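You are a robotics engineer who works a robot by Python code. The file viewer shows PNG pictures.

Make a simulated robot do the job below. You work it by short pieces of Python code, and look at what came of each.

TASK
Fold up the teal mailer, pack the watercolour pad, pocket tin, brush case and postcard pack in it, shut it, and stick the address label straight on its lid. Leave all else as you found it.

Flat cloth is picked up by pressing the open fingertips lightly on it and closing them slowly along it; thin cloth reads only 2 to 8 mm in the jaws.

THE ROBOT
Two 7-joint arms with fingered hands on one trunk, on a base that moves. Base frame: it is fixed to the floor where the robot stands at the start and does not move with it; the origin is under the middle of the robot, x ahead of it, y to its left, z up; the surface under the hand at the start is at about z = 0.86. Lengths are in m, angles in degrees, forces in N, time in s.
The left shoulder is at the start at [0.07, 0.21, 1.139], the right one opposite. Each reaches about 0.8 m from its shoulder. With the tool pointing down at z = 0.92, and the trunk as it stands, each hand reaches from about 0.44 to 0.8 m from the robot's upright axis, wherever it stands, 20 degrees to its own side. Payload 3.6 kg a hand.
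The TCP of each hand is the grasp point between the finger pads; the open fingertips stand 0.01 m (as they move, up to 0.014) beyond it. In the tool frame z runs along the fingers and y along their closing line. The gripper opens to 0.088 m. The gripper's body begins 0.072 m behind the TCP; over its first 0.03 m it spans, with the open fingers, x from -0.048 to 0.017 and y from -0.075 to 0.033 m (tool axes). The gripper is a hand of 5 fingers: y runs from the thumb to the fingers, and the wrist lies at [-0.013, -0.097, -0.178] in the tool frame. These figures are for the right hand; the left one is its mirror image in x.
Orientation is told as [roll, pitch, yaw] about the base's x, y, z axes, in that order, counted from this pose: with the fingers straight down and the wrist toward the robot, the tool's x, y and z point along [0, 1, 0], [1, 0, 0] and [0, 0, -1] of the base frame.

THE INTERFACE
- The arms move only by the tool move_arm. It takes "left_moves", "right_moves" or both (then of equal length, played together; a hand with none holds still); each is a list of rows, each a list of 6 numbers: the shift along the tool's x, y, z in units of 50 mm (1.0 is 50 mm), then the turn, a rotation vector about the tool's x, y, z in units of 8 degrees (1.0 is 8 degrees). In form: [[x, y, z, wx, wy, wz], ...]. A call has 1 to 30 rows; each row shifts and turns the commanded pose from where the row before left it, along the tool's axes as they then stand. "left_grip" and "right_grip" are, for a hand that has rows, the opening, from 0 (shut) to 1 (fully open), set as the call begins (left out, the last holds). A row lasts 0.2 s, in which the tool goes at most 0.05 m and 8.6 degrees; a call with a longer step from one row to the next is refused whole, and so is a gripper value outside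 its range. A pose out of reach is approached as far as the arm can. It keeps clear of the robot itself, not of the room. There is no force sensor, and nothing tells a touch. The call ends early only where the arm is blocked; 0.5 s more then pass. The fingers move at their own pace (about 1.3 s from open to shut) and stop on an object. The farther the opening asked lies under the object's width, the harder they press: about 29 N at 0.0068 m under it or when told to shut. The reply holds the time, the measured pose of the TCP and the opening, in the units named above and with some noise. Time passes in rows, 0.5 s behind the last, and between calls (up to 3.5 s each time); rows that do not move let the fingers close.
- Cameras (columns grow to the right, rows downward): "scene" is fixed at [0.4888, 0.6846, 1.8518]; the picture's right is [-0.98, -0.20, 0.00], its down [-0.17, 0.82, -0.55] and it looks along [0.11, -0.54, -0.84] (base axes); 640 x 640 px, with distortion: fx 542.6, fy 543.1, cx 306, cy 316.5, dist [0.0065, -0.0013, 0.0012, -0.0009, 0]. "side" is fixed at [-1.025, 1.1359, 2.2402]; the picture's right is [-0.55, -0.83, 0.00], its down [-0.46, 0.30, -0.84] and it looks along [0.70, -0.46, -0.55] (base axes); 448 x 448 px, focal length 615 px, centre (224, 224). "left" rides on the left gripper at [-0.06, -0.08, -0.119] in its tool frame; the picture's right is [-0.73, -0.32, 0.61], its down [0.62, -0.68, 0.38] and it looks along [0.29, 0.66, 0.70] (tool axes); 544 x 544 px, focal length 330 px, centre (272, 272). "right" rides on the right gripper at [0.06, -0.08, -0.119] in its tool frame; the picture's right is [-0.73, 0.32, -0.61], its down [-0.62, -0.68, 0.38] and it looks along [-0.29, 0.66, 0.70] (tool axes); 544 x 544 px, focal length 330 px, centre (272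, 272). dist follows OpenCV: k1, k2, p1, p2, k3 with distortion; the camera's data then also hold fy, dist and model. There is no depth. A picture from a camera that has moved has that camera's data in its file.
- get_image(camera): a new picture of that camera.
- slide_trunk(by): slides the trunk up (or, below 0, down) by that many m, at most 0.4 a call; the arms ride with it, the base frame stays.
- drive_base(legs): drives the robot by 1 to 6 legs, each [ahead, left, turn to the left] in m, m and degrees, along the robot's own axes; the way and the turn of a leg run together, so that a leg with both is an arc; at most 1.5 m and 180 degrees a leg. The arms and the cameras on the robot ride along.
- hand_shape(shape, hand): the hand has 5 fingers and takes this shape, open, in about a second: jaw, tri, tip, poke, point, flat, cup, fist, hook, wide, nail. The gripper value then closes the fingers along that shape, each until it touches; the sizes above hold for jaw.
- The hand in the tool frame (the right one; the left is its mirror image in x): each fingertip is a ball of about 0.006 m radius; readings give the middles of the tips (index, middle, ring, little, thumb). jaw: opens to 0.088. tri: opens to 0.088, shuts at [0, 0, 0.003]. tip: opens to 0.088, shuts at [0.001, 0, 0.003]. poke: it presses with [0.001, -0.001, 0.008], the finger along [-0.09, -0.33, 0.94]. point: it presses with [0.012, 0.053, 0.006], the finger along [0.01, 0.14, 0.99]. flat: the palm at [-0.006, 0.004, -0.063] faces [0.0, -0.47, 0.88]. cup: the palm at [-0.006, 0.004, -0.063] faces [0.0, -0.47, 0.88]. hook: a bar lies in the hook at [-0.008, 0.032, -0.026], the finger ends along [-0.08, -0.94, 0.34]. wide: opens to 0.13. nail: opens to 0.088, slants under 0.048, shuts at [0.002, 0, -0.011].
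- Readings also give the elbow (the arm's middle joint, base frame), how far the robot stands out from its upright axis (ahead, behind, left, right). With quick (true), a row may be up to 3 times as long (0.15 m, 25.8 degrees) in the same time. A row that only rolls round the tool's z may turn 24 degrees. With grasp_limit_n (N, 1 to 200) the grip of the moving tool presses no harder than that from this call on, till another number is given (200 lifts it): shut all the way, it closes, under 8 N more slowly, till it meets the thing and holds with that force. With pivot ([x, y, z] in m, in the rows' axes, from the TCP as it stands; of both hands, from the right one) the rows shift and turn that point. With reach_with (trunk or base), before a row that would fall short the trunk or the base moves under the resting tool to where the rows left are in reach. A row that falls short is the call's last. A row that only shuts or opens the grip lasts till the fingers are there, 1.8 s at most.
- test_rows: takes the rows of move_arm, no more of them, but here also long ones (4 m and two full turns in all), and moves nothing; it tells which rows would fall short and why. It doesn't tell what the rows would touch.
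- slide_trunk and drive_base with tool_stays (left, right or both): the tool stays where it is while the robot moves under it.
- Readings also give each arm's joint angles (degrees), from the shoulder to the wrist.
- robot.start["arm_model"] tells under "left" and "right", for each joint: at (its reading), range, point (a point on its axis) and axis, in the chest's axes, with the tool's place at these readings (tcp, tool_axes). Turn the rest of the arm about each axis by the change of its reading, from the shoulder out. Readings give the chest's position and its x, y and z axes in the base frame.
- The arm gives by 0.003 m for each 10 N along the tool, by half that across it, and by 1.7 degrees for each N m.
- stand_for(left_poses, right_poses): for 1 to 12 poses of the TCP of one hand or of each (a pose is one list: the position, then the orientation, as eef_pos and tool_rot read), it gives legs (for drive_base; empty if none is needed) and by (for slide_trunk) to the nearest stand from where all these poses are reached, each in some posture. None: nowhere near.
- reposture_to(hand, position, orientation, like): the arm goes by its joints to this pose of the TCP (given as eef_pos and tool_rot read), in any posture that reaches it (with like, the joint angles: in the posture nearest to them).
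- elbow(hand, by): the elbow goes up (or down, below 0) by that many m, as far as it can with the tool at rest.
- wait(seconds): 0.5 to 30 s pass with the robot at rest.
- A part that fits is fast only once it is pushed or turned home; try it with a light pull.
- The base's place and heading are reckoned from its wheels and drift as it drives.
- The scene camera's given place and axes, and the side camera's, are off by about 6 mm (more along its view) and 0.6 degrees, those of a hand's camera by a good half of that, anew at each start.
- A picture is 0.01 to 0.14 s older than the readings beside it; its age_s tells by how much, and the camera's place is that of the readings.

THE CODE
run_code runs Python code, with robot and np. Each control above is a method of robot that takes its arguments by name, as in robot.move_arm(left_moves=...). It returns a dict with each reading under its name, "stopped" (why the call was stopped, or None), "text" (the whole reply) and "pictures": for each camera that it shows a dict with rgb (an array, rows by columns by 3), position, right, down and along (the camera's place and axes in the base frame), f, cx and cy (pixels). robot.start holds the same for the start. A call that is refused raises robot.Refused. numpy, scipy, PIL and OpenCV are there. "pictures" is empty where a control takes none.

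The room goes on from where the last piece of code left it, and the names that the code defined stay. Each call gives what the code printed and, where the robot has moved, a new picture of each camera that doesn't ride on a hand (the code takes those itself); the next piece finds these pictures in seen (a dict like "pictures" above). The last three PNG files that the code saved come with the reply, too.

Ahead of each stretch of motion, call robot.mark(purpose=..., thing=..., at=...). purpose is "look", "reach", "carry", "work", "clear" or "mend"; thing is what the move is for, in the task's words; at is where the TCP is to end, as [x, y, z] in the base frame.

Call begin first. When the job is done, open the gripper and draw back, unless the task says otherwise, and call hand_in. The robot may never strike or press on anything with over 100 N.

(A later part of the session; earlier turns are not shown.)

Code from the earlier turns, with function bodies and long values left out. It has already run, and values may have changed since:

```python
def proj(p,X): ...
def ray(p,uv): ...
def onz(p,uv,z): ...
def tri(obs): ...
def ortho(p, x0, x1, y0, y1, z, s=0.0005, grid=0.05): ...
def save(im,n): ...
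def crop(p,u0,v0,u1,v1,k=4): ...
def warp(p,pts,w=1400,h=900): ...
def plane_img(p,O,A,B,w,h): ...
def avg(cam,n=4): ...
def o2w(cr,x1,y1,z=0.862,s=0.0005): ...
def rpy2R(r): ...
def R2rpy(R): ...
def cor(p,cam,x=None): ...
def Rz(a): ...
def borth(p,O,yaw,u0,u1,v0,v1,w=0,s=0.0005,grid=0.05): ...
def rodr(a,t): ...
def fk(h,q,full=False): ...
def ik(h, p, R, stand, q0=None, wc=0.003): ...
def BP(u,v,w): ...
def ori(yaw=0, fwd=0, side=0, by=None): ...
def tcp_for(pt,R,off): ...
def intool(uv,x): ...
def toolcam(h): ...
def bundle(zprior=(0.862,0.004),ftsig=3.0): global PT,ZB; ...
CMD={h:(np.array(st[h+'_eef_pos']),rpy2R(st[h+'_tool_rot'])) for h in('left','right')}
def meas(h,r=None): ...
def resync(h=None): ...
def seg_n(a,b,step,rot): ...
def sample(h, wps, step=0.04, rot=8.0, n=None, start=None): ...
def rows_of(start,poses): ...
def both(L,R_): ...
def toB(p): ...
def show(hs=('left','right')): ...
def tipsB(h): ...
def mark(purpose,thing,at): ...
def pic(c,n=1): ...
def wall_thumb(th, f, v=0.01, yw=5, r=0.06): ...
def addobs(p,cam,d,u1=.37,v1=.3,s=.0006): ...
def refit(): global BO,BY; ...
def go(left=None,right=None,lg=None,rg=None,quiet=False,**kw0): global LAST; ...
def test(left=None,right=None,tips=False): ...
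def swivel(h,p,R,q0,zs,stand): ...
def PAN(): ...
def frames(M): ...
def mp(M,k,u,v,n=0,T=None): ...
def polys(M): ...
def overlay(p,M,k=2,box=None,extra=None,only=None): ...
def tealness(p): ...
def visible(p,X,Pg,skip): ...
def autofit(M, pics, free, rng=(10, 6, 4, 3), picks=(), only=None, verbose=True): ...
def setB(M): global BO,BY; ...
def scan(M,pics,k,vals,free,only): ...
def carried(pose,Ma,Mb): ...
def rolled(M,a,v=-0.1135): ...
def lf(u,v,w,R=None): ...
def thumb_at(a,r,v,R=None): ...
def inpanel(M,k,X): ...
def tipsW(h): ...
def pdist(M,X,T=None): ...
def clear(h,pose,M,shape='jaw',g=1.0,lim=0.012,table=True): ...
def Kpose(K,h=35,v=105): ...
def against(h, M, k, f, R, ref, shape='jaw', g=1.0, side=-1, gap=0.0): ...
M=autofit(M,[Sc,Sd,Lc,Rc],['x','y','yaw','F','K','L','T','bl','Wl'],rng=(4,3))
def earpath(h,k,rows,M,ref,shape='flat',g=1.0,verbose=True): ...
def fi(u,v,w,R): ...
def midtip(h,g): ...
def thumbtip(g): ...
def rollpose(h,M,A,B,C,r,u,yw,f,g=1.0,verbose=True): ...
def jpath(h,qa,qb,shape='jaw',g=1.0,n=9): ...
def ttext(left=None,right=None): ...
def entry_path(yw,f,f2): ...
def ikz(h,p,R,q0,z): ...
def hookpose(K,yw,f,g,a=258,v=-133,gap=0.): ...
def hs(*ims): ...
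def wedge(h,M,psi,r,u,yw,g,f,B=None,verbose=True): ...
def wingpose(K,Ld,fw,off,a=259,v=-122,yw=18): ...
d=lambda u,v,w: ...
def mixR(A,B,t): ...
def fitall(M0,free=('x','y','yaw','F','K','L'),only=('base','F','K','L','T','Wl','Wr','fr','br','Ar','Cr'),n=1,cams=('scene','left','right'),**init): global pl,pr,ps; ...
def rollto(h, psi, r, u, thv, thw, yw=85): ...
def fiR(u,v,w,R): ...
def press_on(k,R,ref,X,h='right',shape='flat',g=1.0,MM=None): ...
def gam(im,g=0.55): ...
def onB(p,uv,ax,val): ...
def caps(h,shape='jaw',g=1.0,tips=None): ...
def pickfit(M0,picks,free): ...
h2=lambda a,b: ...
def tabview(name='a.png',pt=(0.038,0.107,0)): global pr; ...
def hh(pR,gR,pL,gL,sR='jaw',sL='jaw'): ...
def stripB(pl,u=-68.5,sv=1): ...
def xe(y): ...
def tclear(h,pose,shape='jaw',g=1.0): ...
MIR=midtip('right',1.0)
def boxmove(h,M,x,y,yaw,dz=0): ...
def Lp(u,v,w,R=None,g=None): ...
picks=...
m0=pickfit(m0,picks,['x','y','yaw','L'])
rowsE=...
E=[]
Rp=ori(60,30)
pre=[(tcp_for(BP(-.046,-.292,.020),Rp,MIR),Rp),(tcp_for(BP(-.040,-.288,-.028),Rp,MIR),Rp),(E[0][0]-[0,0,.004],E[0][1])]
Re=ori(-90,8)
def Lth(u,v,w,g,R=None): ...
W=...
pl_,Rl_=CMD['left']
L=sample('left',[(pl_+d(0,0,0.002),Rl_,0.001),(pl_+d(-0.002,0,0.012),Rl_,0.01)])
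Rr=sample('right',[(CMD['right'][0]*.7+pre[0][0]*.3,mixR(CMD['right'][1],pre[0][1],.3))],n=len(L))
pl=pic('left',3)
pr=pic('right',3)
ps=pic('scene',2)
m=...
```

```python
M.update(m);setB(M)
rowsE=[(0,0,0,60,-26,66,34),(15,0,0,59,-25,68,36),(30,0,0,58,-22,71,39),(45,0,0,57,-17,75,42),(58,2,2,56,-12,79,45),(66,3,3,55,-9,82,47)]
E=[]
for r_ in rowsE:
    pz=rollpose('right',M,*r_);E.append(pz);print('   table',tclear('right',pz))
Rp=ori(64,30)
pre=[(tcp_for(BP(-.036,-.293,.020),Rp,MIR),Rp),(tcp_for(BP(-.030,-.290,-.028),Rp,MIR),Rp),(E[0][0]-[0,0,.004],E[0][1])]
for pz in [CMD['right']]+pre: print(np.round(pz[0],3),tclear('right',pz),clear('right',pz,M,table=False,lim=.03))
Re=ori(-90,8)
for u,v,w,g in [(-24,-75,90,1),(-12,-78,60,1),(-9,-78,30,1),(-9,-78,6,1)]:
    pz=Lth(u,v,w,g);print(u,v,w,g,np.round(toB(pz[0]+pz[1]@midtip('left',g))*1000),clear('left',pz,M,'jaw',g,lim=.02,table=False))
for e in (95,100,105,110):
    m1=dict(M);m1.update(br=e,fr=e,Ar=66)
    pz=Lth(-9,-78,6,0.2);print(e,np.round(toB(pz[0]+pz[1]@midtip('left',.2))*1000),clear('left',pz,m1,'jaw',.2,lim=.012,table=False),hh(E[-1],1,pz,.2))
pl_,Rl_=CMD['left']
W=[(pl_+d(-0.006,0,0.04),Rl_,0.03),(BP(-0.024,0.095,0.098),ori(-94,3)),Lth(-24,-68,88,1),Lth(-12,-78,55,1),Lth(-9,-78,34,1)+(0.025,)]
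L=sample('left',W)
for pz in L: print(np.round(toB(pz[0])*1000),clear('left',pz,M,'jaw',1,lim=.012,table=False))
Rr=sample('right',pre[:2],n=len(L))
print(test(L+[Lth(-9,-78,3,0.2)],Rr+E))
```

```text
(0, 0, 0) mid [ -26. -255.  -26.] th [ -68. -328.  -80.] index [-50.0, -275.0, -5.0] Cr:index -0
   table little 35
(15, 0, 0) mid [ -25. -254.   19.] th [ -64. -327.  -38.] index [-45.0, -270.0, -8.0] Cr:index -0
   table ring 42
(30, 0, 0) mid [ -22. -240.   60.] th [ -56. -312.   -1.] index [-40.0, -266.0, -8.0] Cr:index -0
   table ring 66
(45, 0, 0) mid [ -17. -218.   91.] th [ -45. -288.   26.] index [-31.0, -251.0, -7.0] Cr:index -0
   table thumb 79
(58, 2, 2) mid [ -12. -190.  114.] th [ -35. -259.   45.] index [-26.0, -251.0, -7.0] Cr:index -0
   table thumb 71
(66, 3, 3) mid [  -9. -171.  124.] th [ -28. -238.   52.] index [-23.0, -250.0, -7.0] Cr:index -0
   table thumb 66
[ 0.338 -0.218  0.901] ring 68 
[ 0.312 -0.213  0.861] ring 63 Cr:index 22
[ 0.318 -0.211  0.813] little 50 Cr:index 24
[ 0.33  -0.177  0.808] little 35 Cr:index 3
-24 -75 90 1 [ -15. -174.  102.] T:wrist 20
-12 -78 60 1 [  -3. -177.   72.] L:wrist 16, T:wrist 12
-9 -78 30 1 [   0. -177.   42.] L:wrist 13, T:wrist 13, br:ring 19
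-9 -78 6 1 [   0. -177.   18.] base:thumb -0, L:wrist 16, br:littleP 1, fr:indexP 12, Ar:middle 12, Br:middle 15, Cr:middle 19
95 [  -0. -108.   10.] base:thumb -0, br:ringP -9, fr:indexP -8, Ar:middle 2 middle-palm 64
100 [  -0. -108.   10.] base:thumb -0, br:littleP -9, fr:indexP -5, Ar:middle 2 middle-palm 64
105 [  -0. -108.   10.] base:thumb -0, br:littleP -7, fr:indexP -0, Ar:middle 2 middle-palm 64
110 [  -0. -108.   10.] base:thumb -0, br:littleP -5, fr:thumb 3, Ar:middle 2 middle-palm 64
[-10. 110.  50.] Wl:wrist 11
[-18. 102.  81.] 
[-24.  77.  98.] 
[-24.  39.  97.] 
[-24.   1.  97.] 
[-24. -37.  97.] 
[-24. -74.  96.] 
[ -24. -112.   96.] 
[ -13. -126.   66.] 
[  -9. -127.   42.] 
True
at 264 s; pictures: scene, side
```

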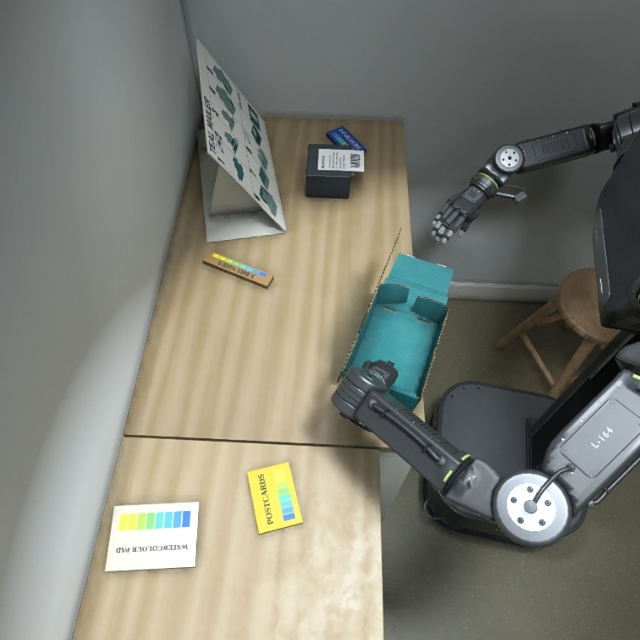

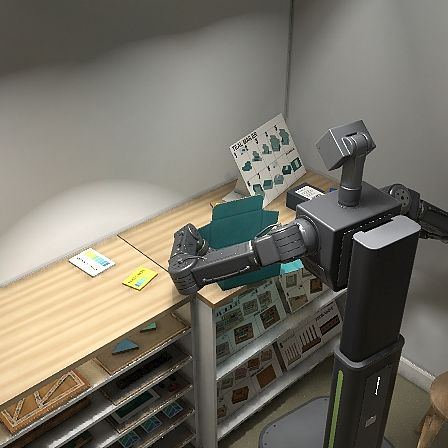

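```python
W=[(pl_+d(-0.007,0,0.04),Rl_,0.03),(BP(-0.028,0.095,0.098),ori(-94,3)),Lth(-28,-66,88,1),Lth(-17,-78,58,1),Lth(-12,-79,30,1)+(0.025,)]
L=sample('left',W);Rr=sample('right',pre[:2],n=len(L))
if test(L,Rr):
    mark('reach','teal mailer ears',L[-1][0])
    go(L,Rr,quiet=True);show()
    pl=pic('left',2);pr=pic('right',2);ps=pic('scene',2)
    m=autofit(M,[ps,pl,pr],['x','y','yaw','F','K','L','br','fr'],rng=(6,4,3),only=['base','F','K','L','T','Wl','Wr','fr','br','Ar','Br','Cr'])
    save(overlay(pl,m,2),'b.png');save(overlay(pr,m,2),'c.png')
```

```text
left B [ -11.2 -128.9   37.2] err mm [ 0.8 -0.6 -0.7] deg [ 0.1  0.2 -0. ] w 0.0878 q [54, 33, -77, 104, 87, -53, -42]
right B [ -58.2 -326.7  -50.6] err mm [-0.5 -0.3 -0.2] deg [ 0.2 -0.   0.1] w 0.0799 q [-35, 40, 1, 112, 109, -38, -89]
t 269.5 chest [0.0024, -0.0005, 1.2376] stopped None
{'x': np.float64(0.438), 'y': np.float64(0.099), 'yaw': np.float64(-11.3), 'F': np.float64(82.2), 'K': np.float64(97.0), 'L': np.float64(0.7), 'br': np.float64(50.8), 'fr': np.float64(83.8)} n {'base': 62, 'F': 31, 'K': 32, 'L': 45, 'T': 25, 'Wl': 29, 'Wr': 16, 'Ar': 42, 'Cr': 47, 'br': 2, 'fr': 13, 'Br': 33} med 0.73
at 271 s; pictures: scene, side, b.png, c.png
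```

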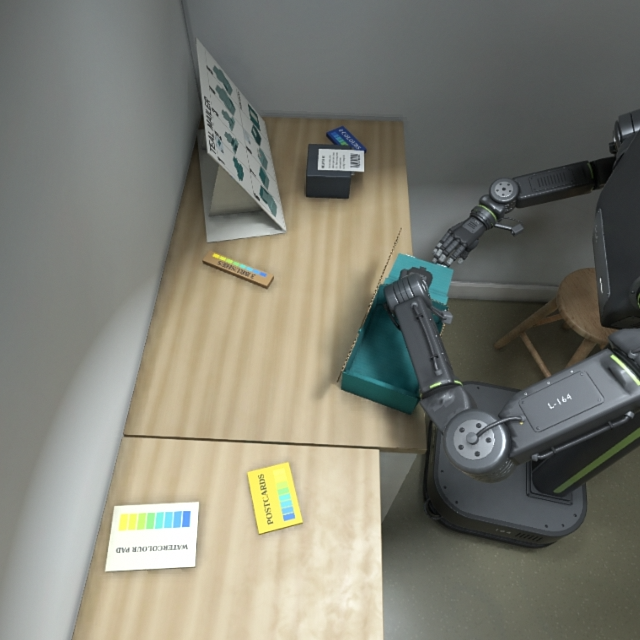

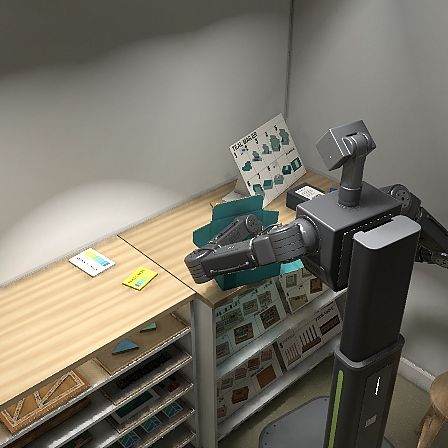

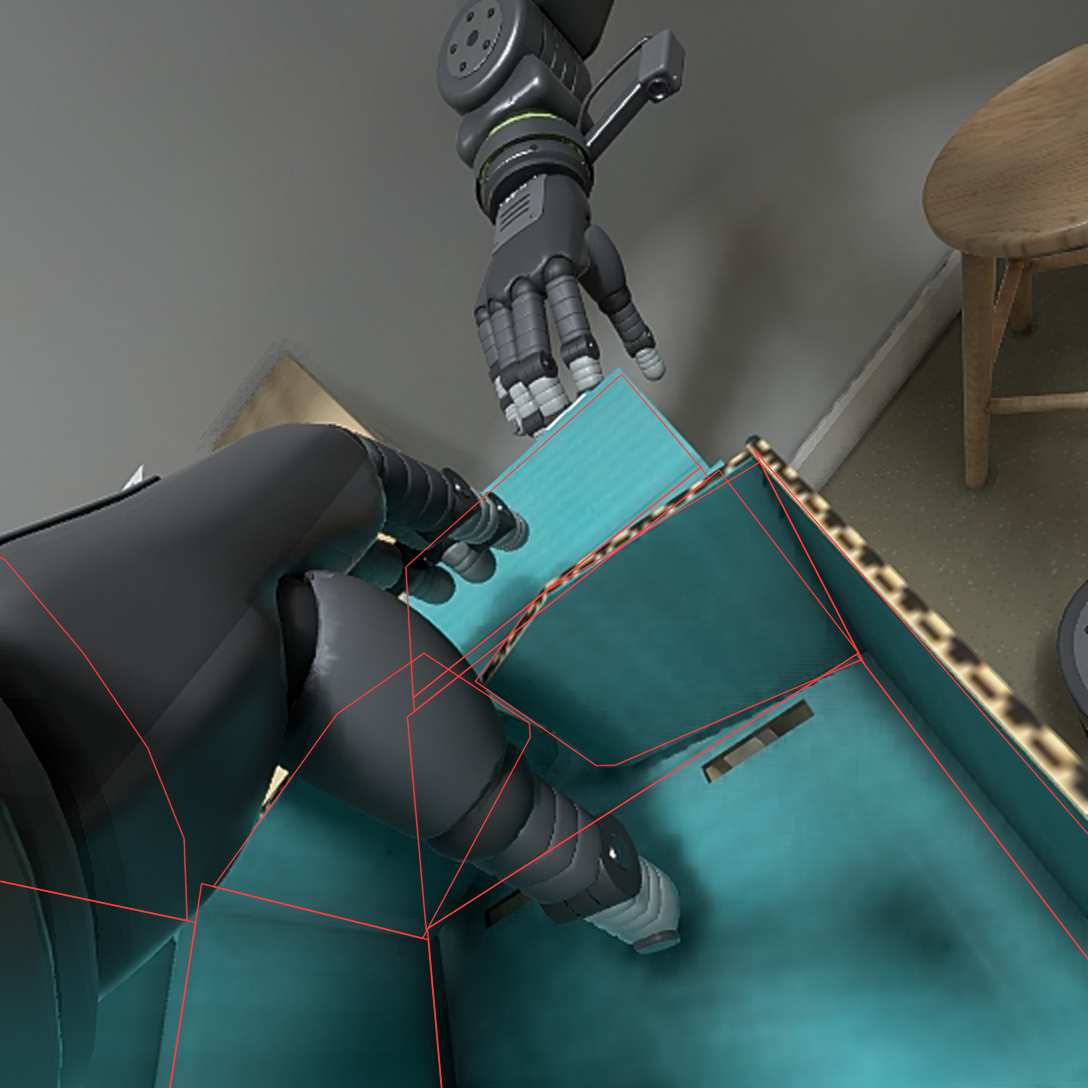

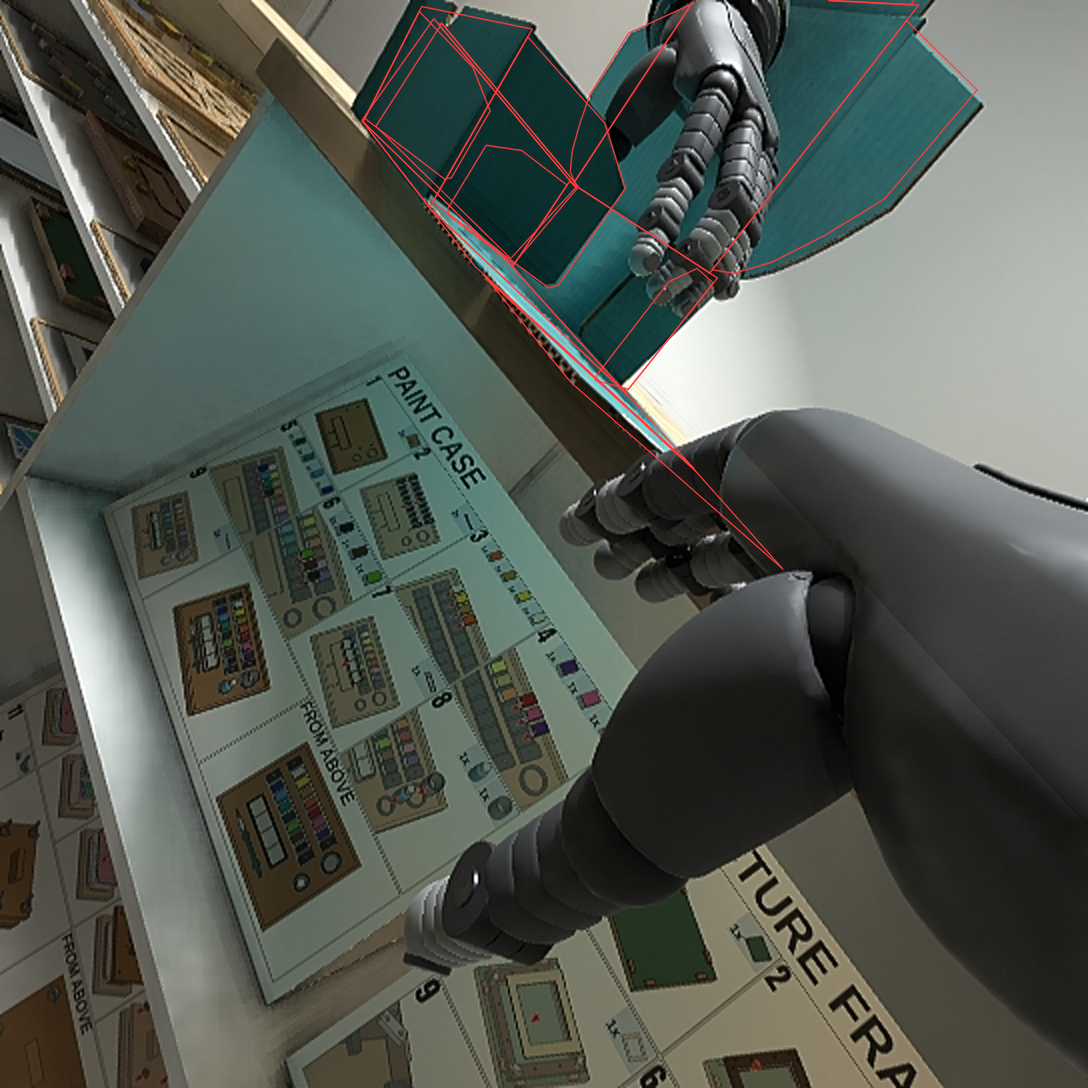

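```python
save(overlay(pl,M,2),'b.png');save(overlay(pr,M,2),'c.png');save(overlay(ps,M,4,(320,210,470,420)),'a.png')
```

```text
at 271 s; pictures: b.png, c.png, a.png
```

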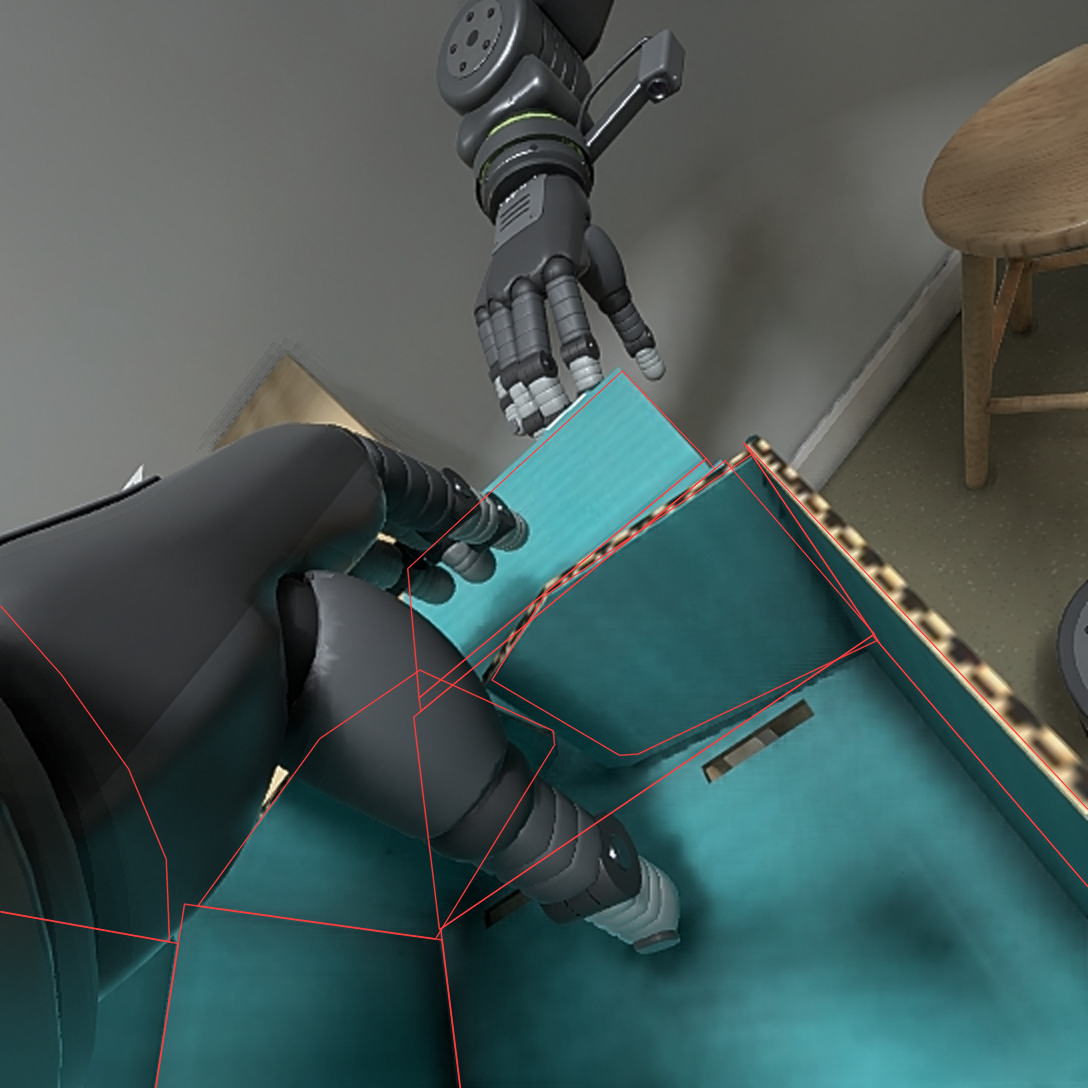

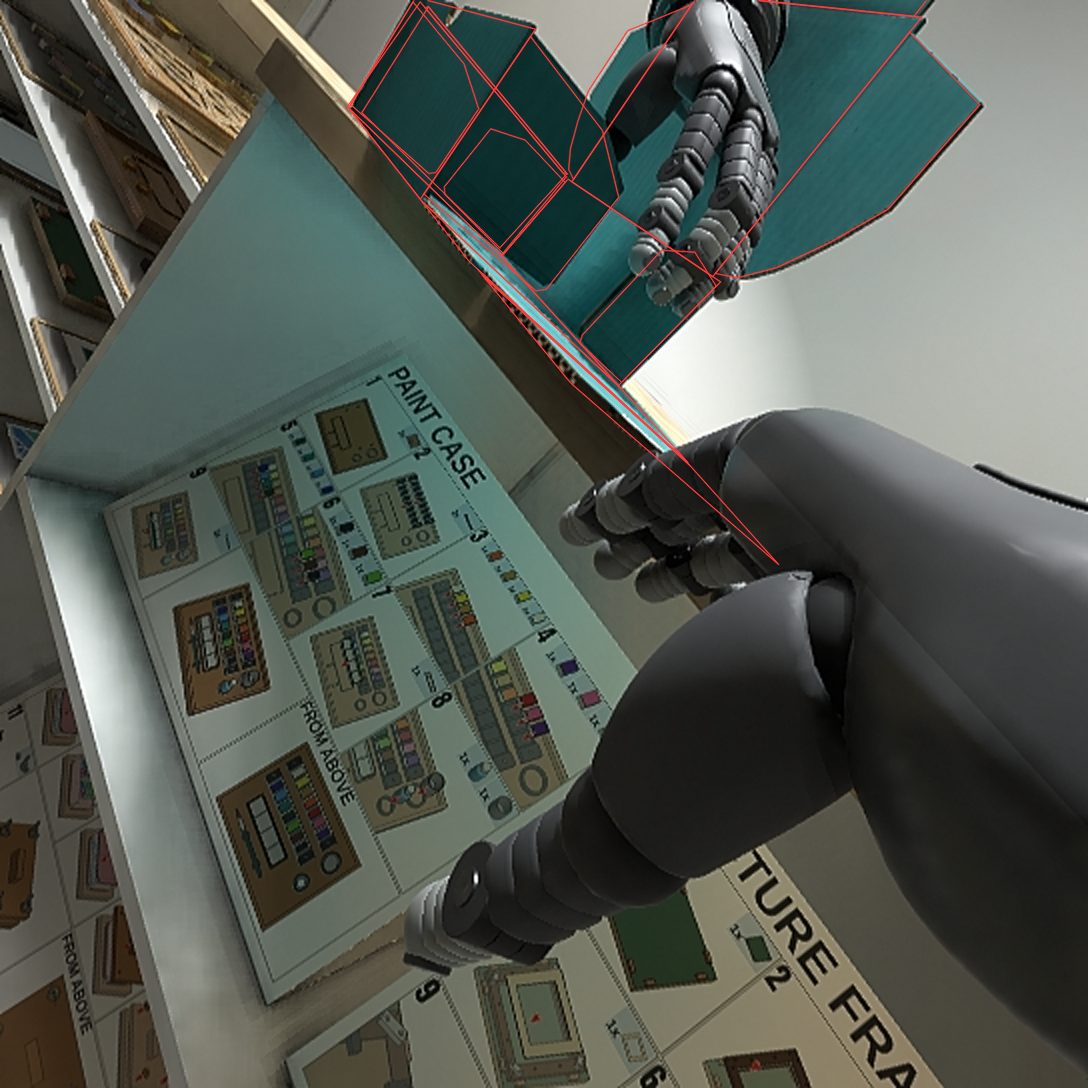

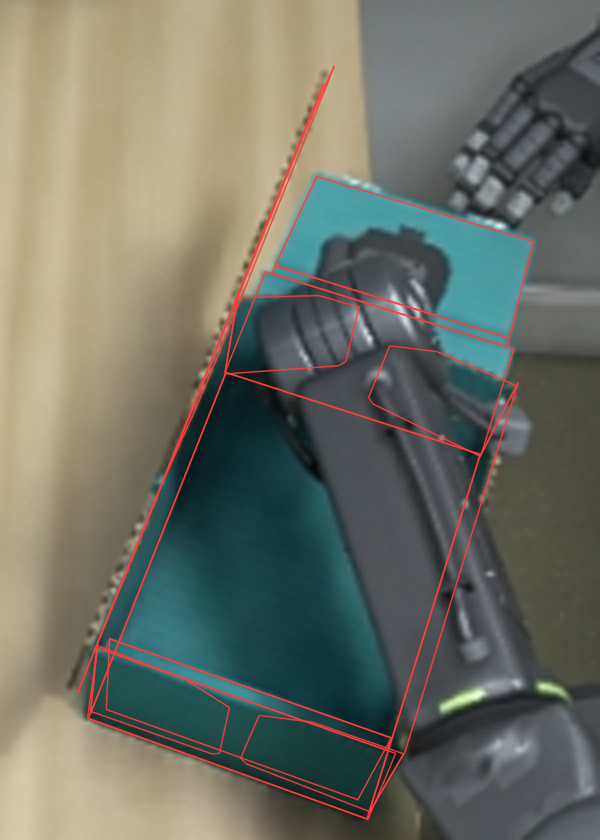

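```python
L1=sample('left',[Lth(-12,-79,12,1)+(0.018,),Lth(-12,-79,3.8,1)+(0.005,)])
L2=sample('left',[Lth(-12,-78,3.8,0.2)],n=6,start=L1[-1])
if test(L1+L2,None):
    mark('work','teal mailer ears',L2[-1][0])
    go(L1,None,quiet=True);print(np.round(tipsB('left')*1000,1))
    go(L2,None,lg=0.2,quiet=True,grasp_limit_n=10);show();print(np.round(tipsB('left')*1000,1))
    pl=pic('left',2);pr=pic('right',2);ps=pic('scene',2)
    m0=dict(M);m0.update(br=103,fr=103)
    save(overlay(pl,m0,2),'b.png');save(overlay(pr,m0,2),'c.png')
```

```text
[[ -16.6 -178.2   17.3]
 [  -2.  -178.    15.6]
 [  11.1 -179.7   18.5]
 [  23.9 -173.9   34.9]
 [ -12.1  -78.3    3.9]]
left B [-11.7 -92.1   9.2] err mm [0.3 1.  0.7] deg [ 0.4 -0.1 -0. ] w 0.0207 q [50, 37, -76, 101, 90, -52, -50]
right B [ -58.2 -326.4  -50.7] err mm [-0.5 -0.1 -0.3] deg [-0.  -0.   0.2] w 0.0799 q [-35, 40, 0, 111, 109, -38, -89]
t 275.7 chest [0.002, -0.0001, 1.2375] stopped None
[[ -16.6 -100.6    7.5]
 [  -2.9 -104.3    8.8]
 [  11.3 -107.7   11.3]
 [  24.8 -125.7   23.4]
 [ -12.6  -81.2    7.5]]
at 277 s; pictures: scene, side, b.png, c.png
```

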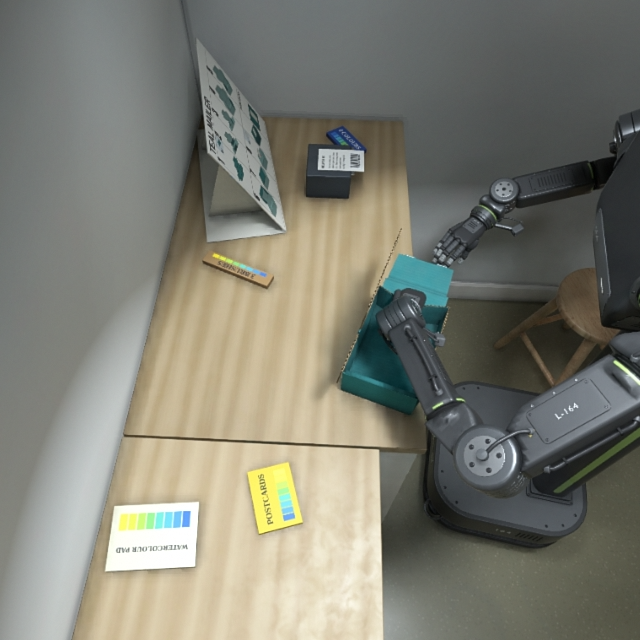

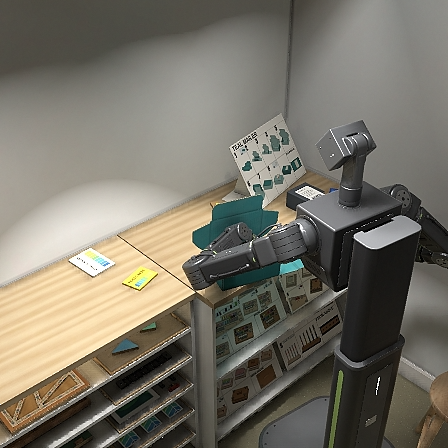

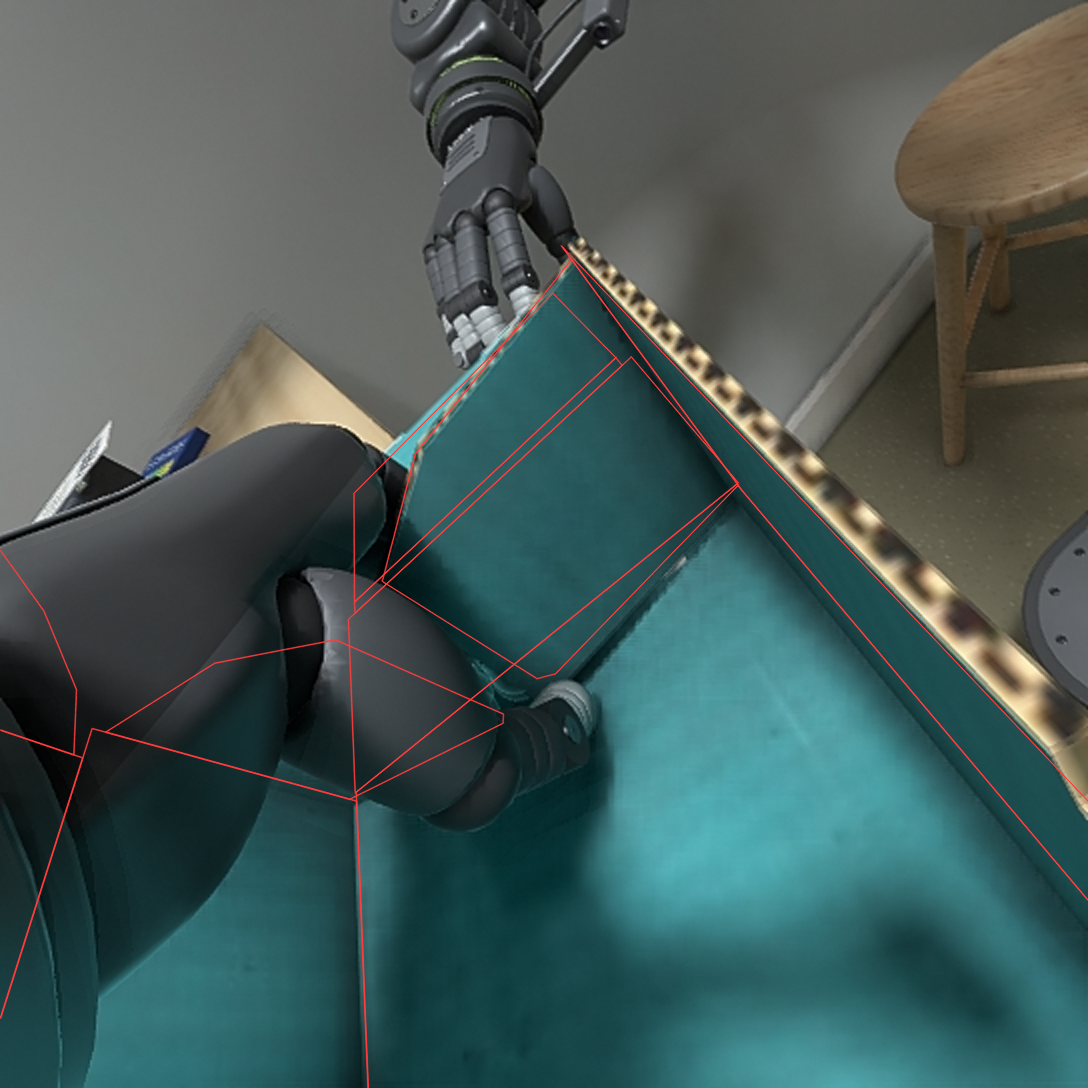

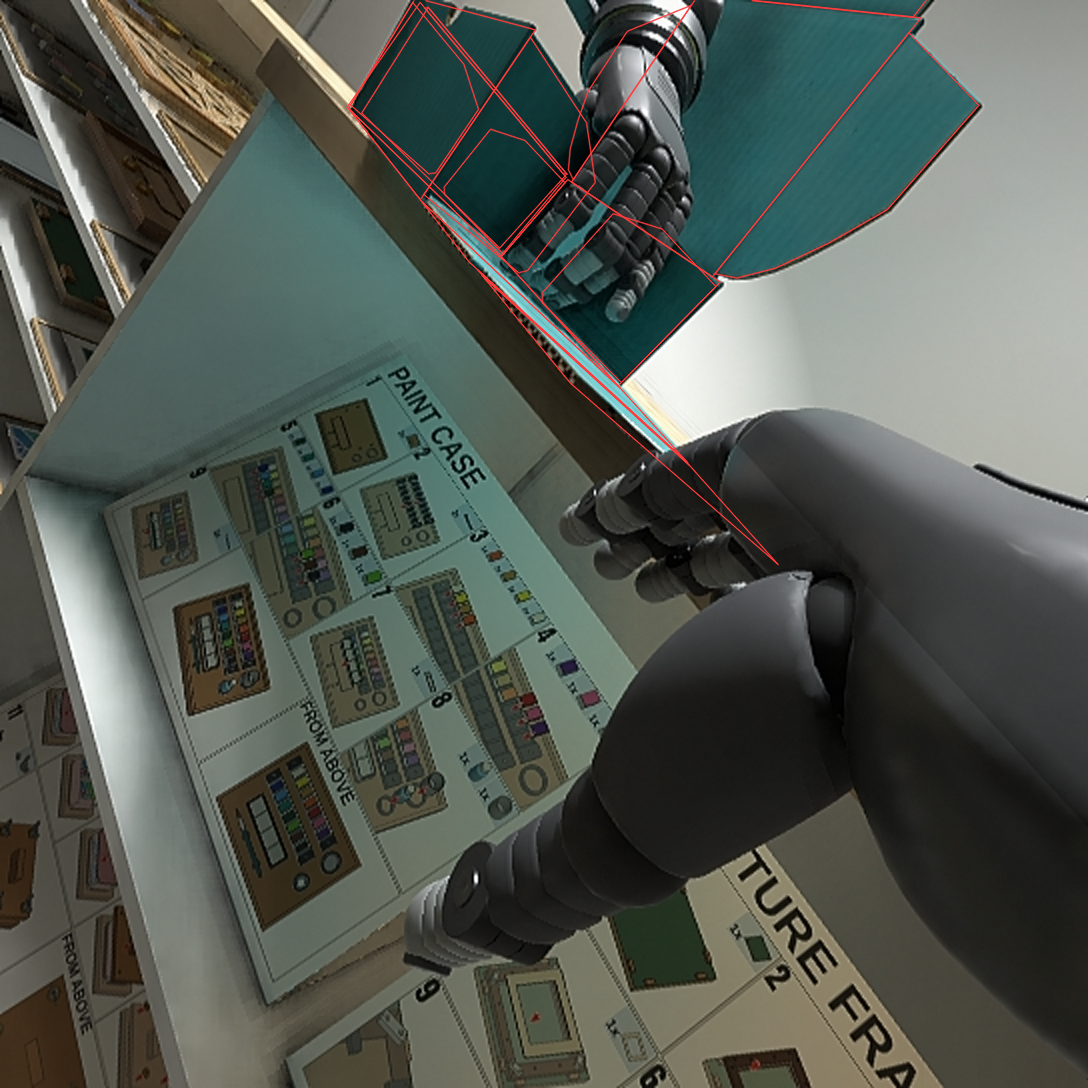

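```python
pl_,Rl_=CMD['left']
L=sample('left',[(pl_+d(0,0.001,-0.0045),Rl_)],n=3)
Rr=sample('right',[(pre[2][0]-[0,0,.004],pre[2][1])],n=3)
if test(L,Rr):
    go(L,Rr,lg=0.13,quiet=True);show();print(np.round(tipsB('left')*1000,1))
    pl=pic('left',2);pr=pic('right',2);ps=pic('scene',2)
    save(overlay(pl,m0,2),'b.png');save(overlay(pr,m0,2),'c.png')
```

```text
left B [-11.1 -94.3  10.4] err mm [ 0.9 -2.2  6.4] deg [0.4 0.  0.1] w 0.011 q [50, 37, -76, 101, 91, -52, -51]
right B [ -52.4 -294.5  -58.6] err mm [-0.6 -3.5  0.8] deg [ 0.5 -0.3 -0.3] w 0.0798 q [-30, 35, -3, 108, 110, -41, -94]
t 280.4 chest [-0.0006, -0.0026, 1.2382] stopped None
[[ -15.9 -106.4    7.6]
 [  -1.6 -106.8    9.5]
 [  11.7 -105.6   12.1]
 [  24.7 -104.8   23.6]
 [ -12.6  -84.3    7.2]]
at 282 s; pictures: scene, side, b.png, c.png
```

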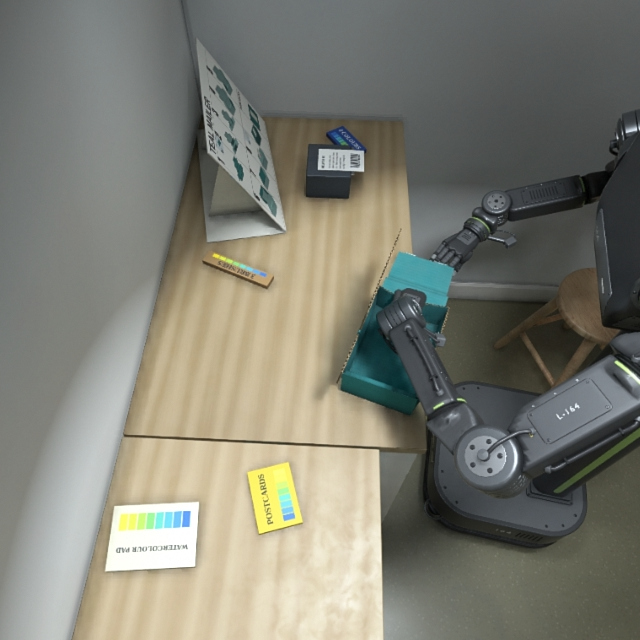

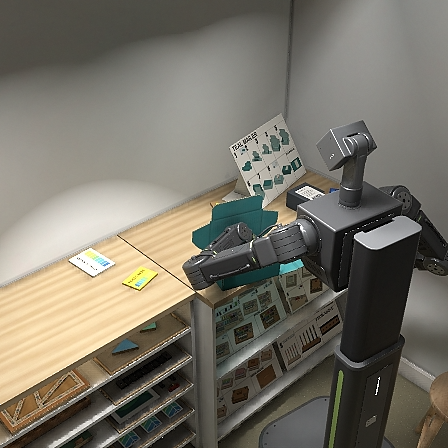

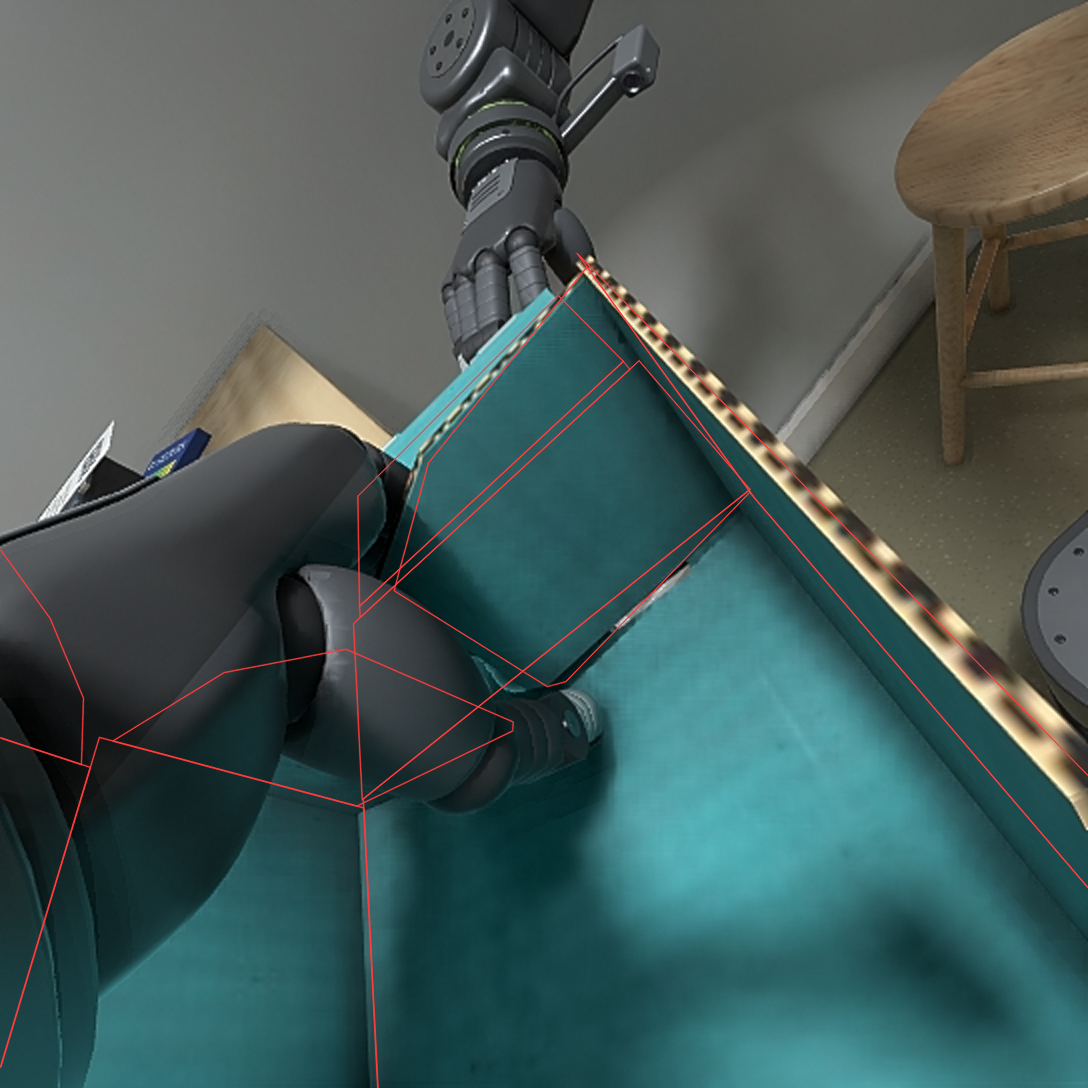

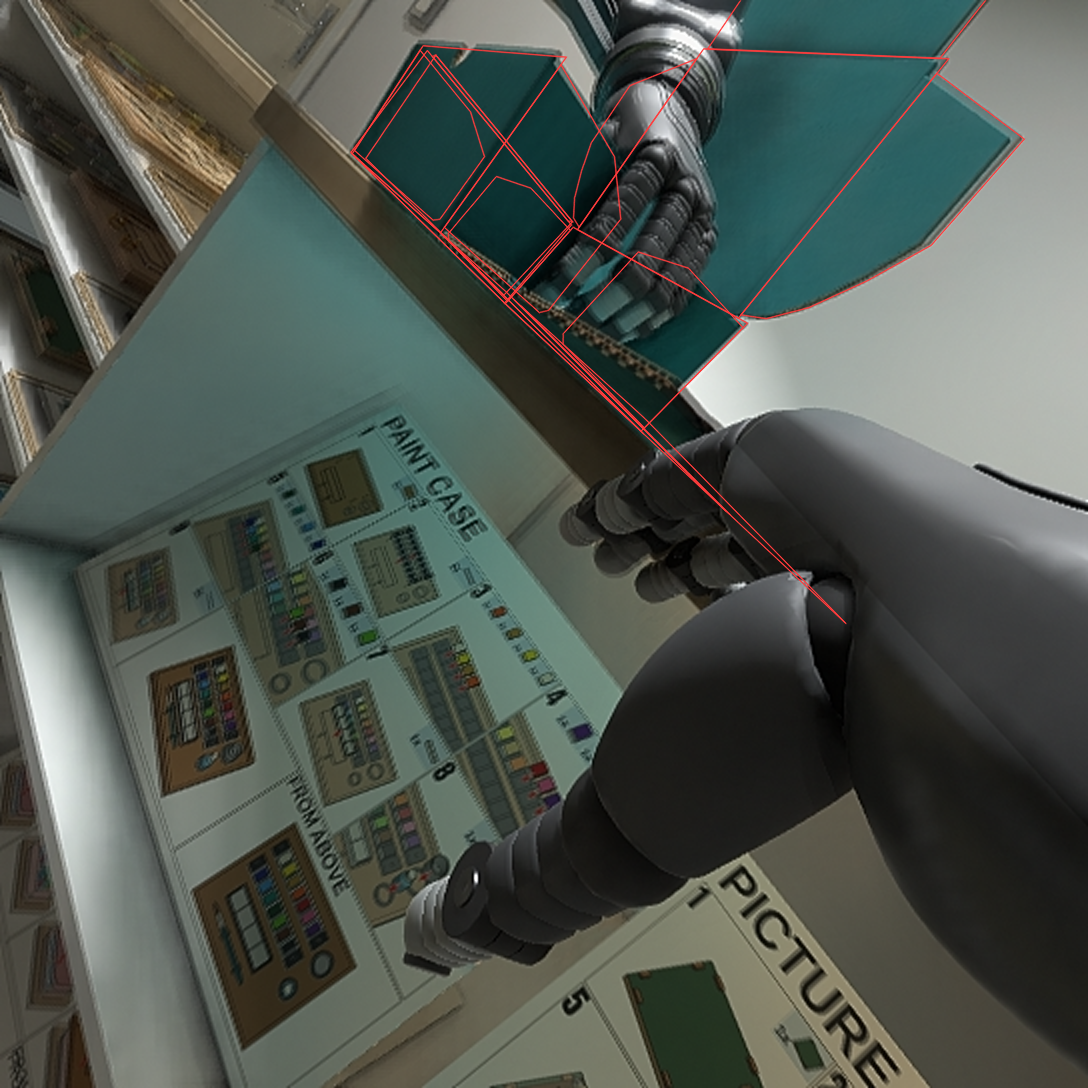

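```python
pl_,Rl_=CMD['left']
Rr=sample('right',[E[0],E[1],E[2]],step=0.025)
L=sample('left',[(pl_+d(0,0,0.003),Rl_)],n=2)
if test(L,Rr):
    mark('work','teal mailer side wall',E[-1][0])
    go(L,Rr,quiet=True);show();print(np.round(tipsB('left')*1000,1))
    pl=pic('left',1);pr=pic('right',1);ps=pic('scene',1)
    m0=dict(M);m0.update(br=100,fr=100,Ar=30)
    save(overlay(pl,m0,2),'b.png');save(overlay(pr,m0,2),'c.png')
```

```text
left B [-11.5 -91.9   9.7] err mm [0.5 0.1 2.7] deg [ 0.3  0.1 -0. ] w 0.012 q [50, 37, -76, 101, 90, -52, -51]
right B [ -43.3 -274.7   30.4] err mm [ 0.5  0.7 -0.4] deg [-0.   0.1 -0.4] w 0.0793 q [-29, 42, -1, 120, 111, -41, -83]
t 286.3 chest [0.0012, -0.0009, 1.2388] stopped None
[[ -16.3  -98.6    8.4]
 [  -3.  -101.3    8.8]
 [  11.2 -103.2   11.4]
 [  25.4 -103.4   21.5]
 [ -11.6  -85.6    9.1]]
at 287 s; pictures: scene, side, b.png, c.png
```

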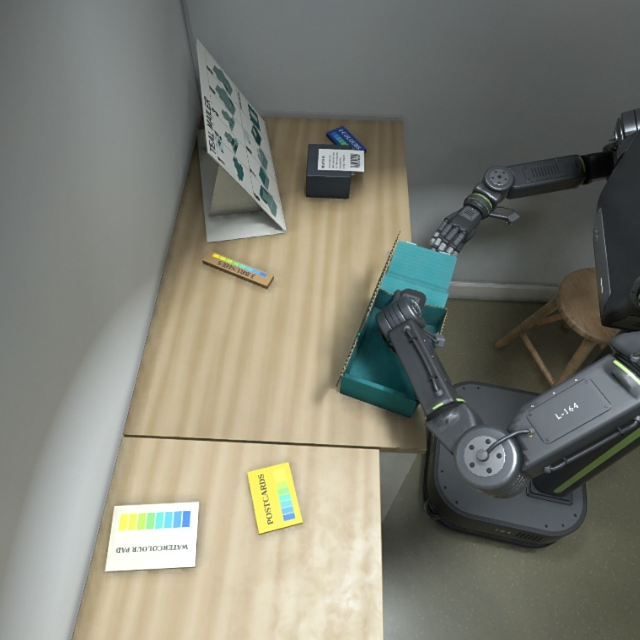

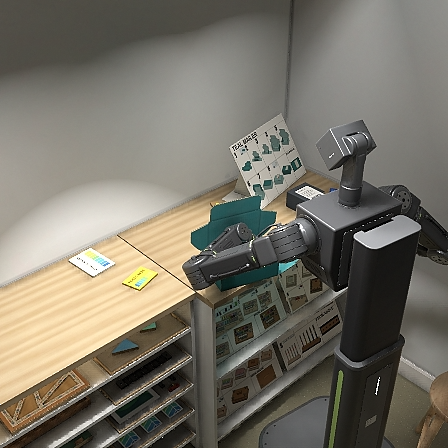

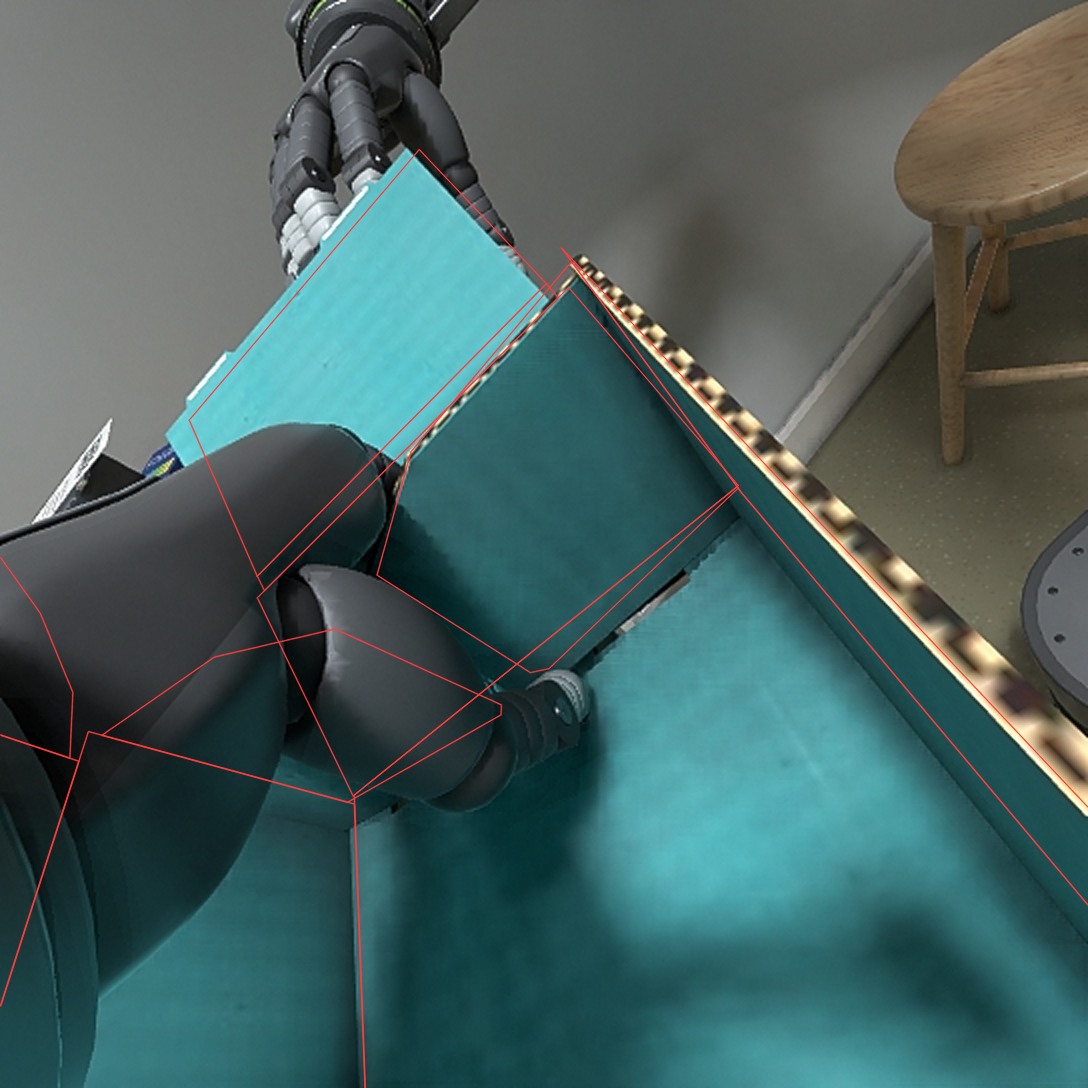

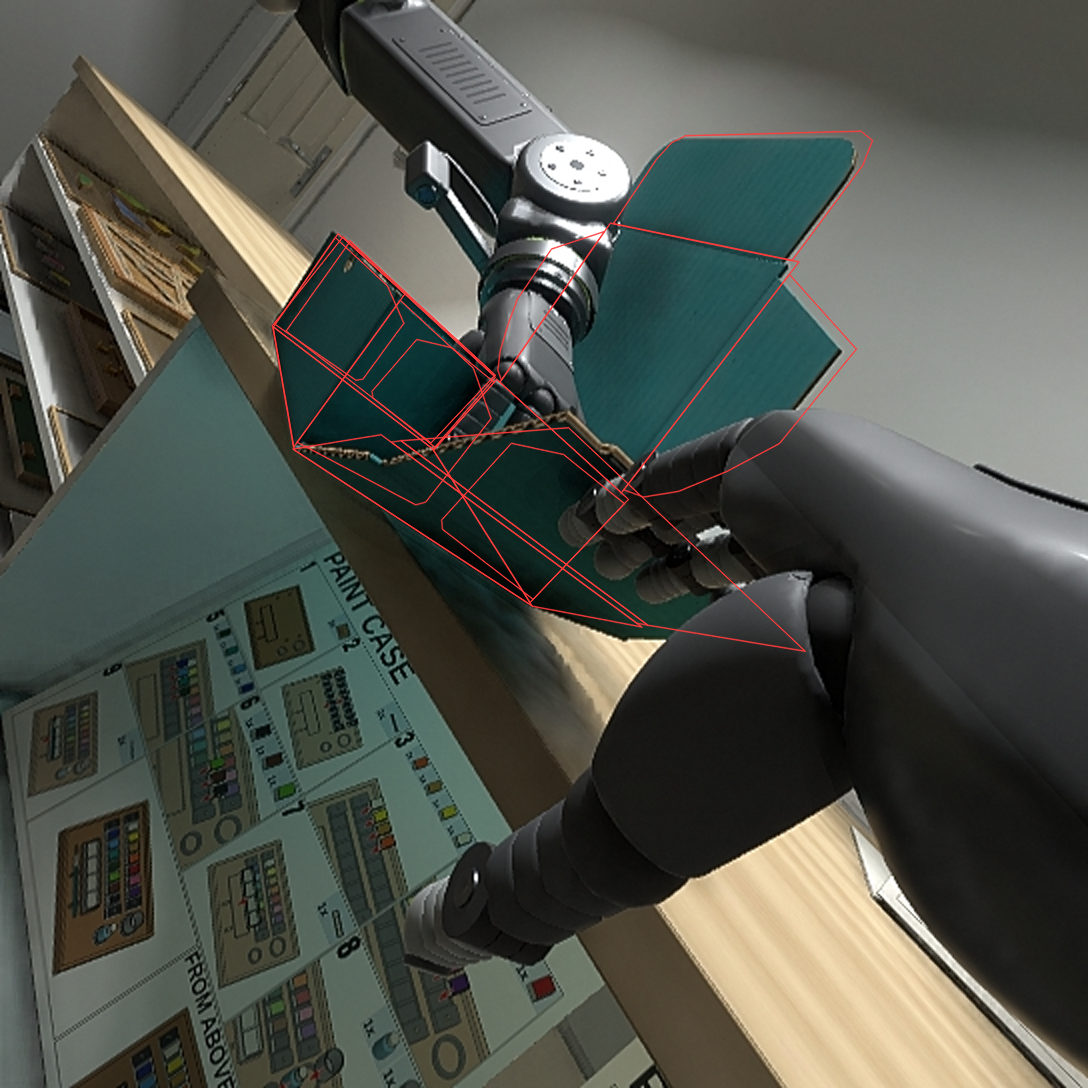

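```python
m0=dict(M);m0.update(br=100,fr=100,Ar=21,Br=10,Cr=10)
picks=[(pr,'Cr',(-65,-268),h2(570,414)),(pr,'Ar',(-72.5,-189),h2(374,457)),(pr,'Ar',(72.5,-189),h2(626,637)),(pr,'Wr',(256,-168.5),h2(840,352)),(pl,'Cr',(-65,-268),h2(409,150)),(pl,'Cr',(65,-268),h2(166,440)),(pl,'base',(72,-113),h2(351,826)),(pl,'F',(-147,-110.5),h2(575,262))]
m0=pickfit(m0,picks,['x','y','yaw','Ar','Cr'])
m=autofit(m0,[ps,pl,pr],['x','y','yaw','Ar','Br','Cr','L','fr'],rng=(4,3),picks=picks,only=['base','F','L','T','Wl','Wr','Ar','Br','Cr'])
save(overlay(pl,m,2),'b.png');save(overlay(pr,m,2),'c.png')
```

```text
{'x': 0.429, 'y': 0.1089, 'yaw': -8.3154, 'Ar': 23.1086, 'Cr': 7.7513} [ 0.1 -1.4 -2.5 -0.8 -0.1 -1.3  0.7 -2.9 -1.4  2.6  1.2 -0.6  1.3  0.3
 -3.3 -0.7]
{'x': np.float64(0.4312), 'y': np.float64(0.1076), 'yaw': np.float64(-9.2), 'Ar': np.float64(21.6), 'Br': np.float64(0.9), 'Cr': np.float64(19.0), 'L': np.float64(9.4), 'fr': np.float64(100.0)} n {'base': 54, 'F': 72, 'L': 39, 'T': 27, 'Wl': 27, 'Wr': 15, 'Ar': 14, 'Cr': 23, 'Br': 4} med 0.47
at 287 s; pictures: b.png, c.png
```

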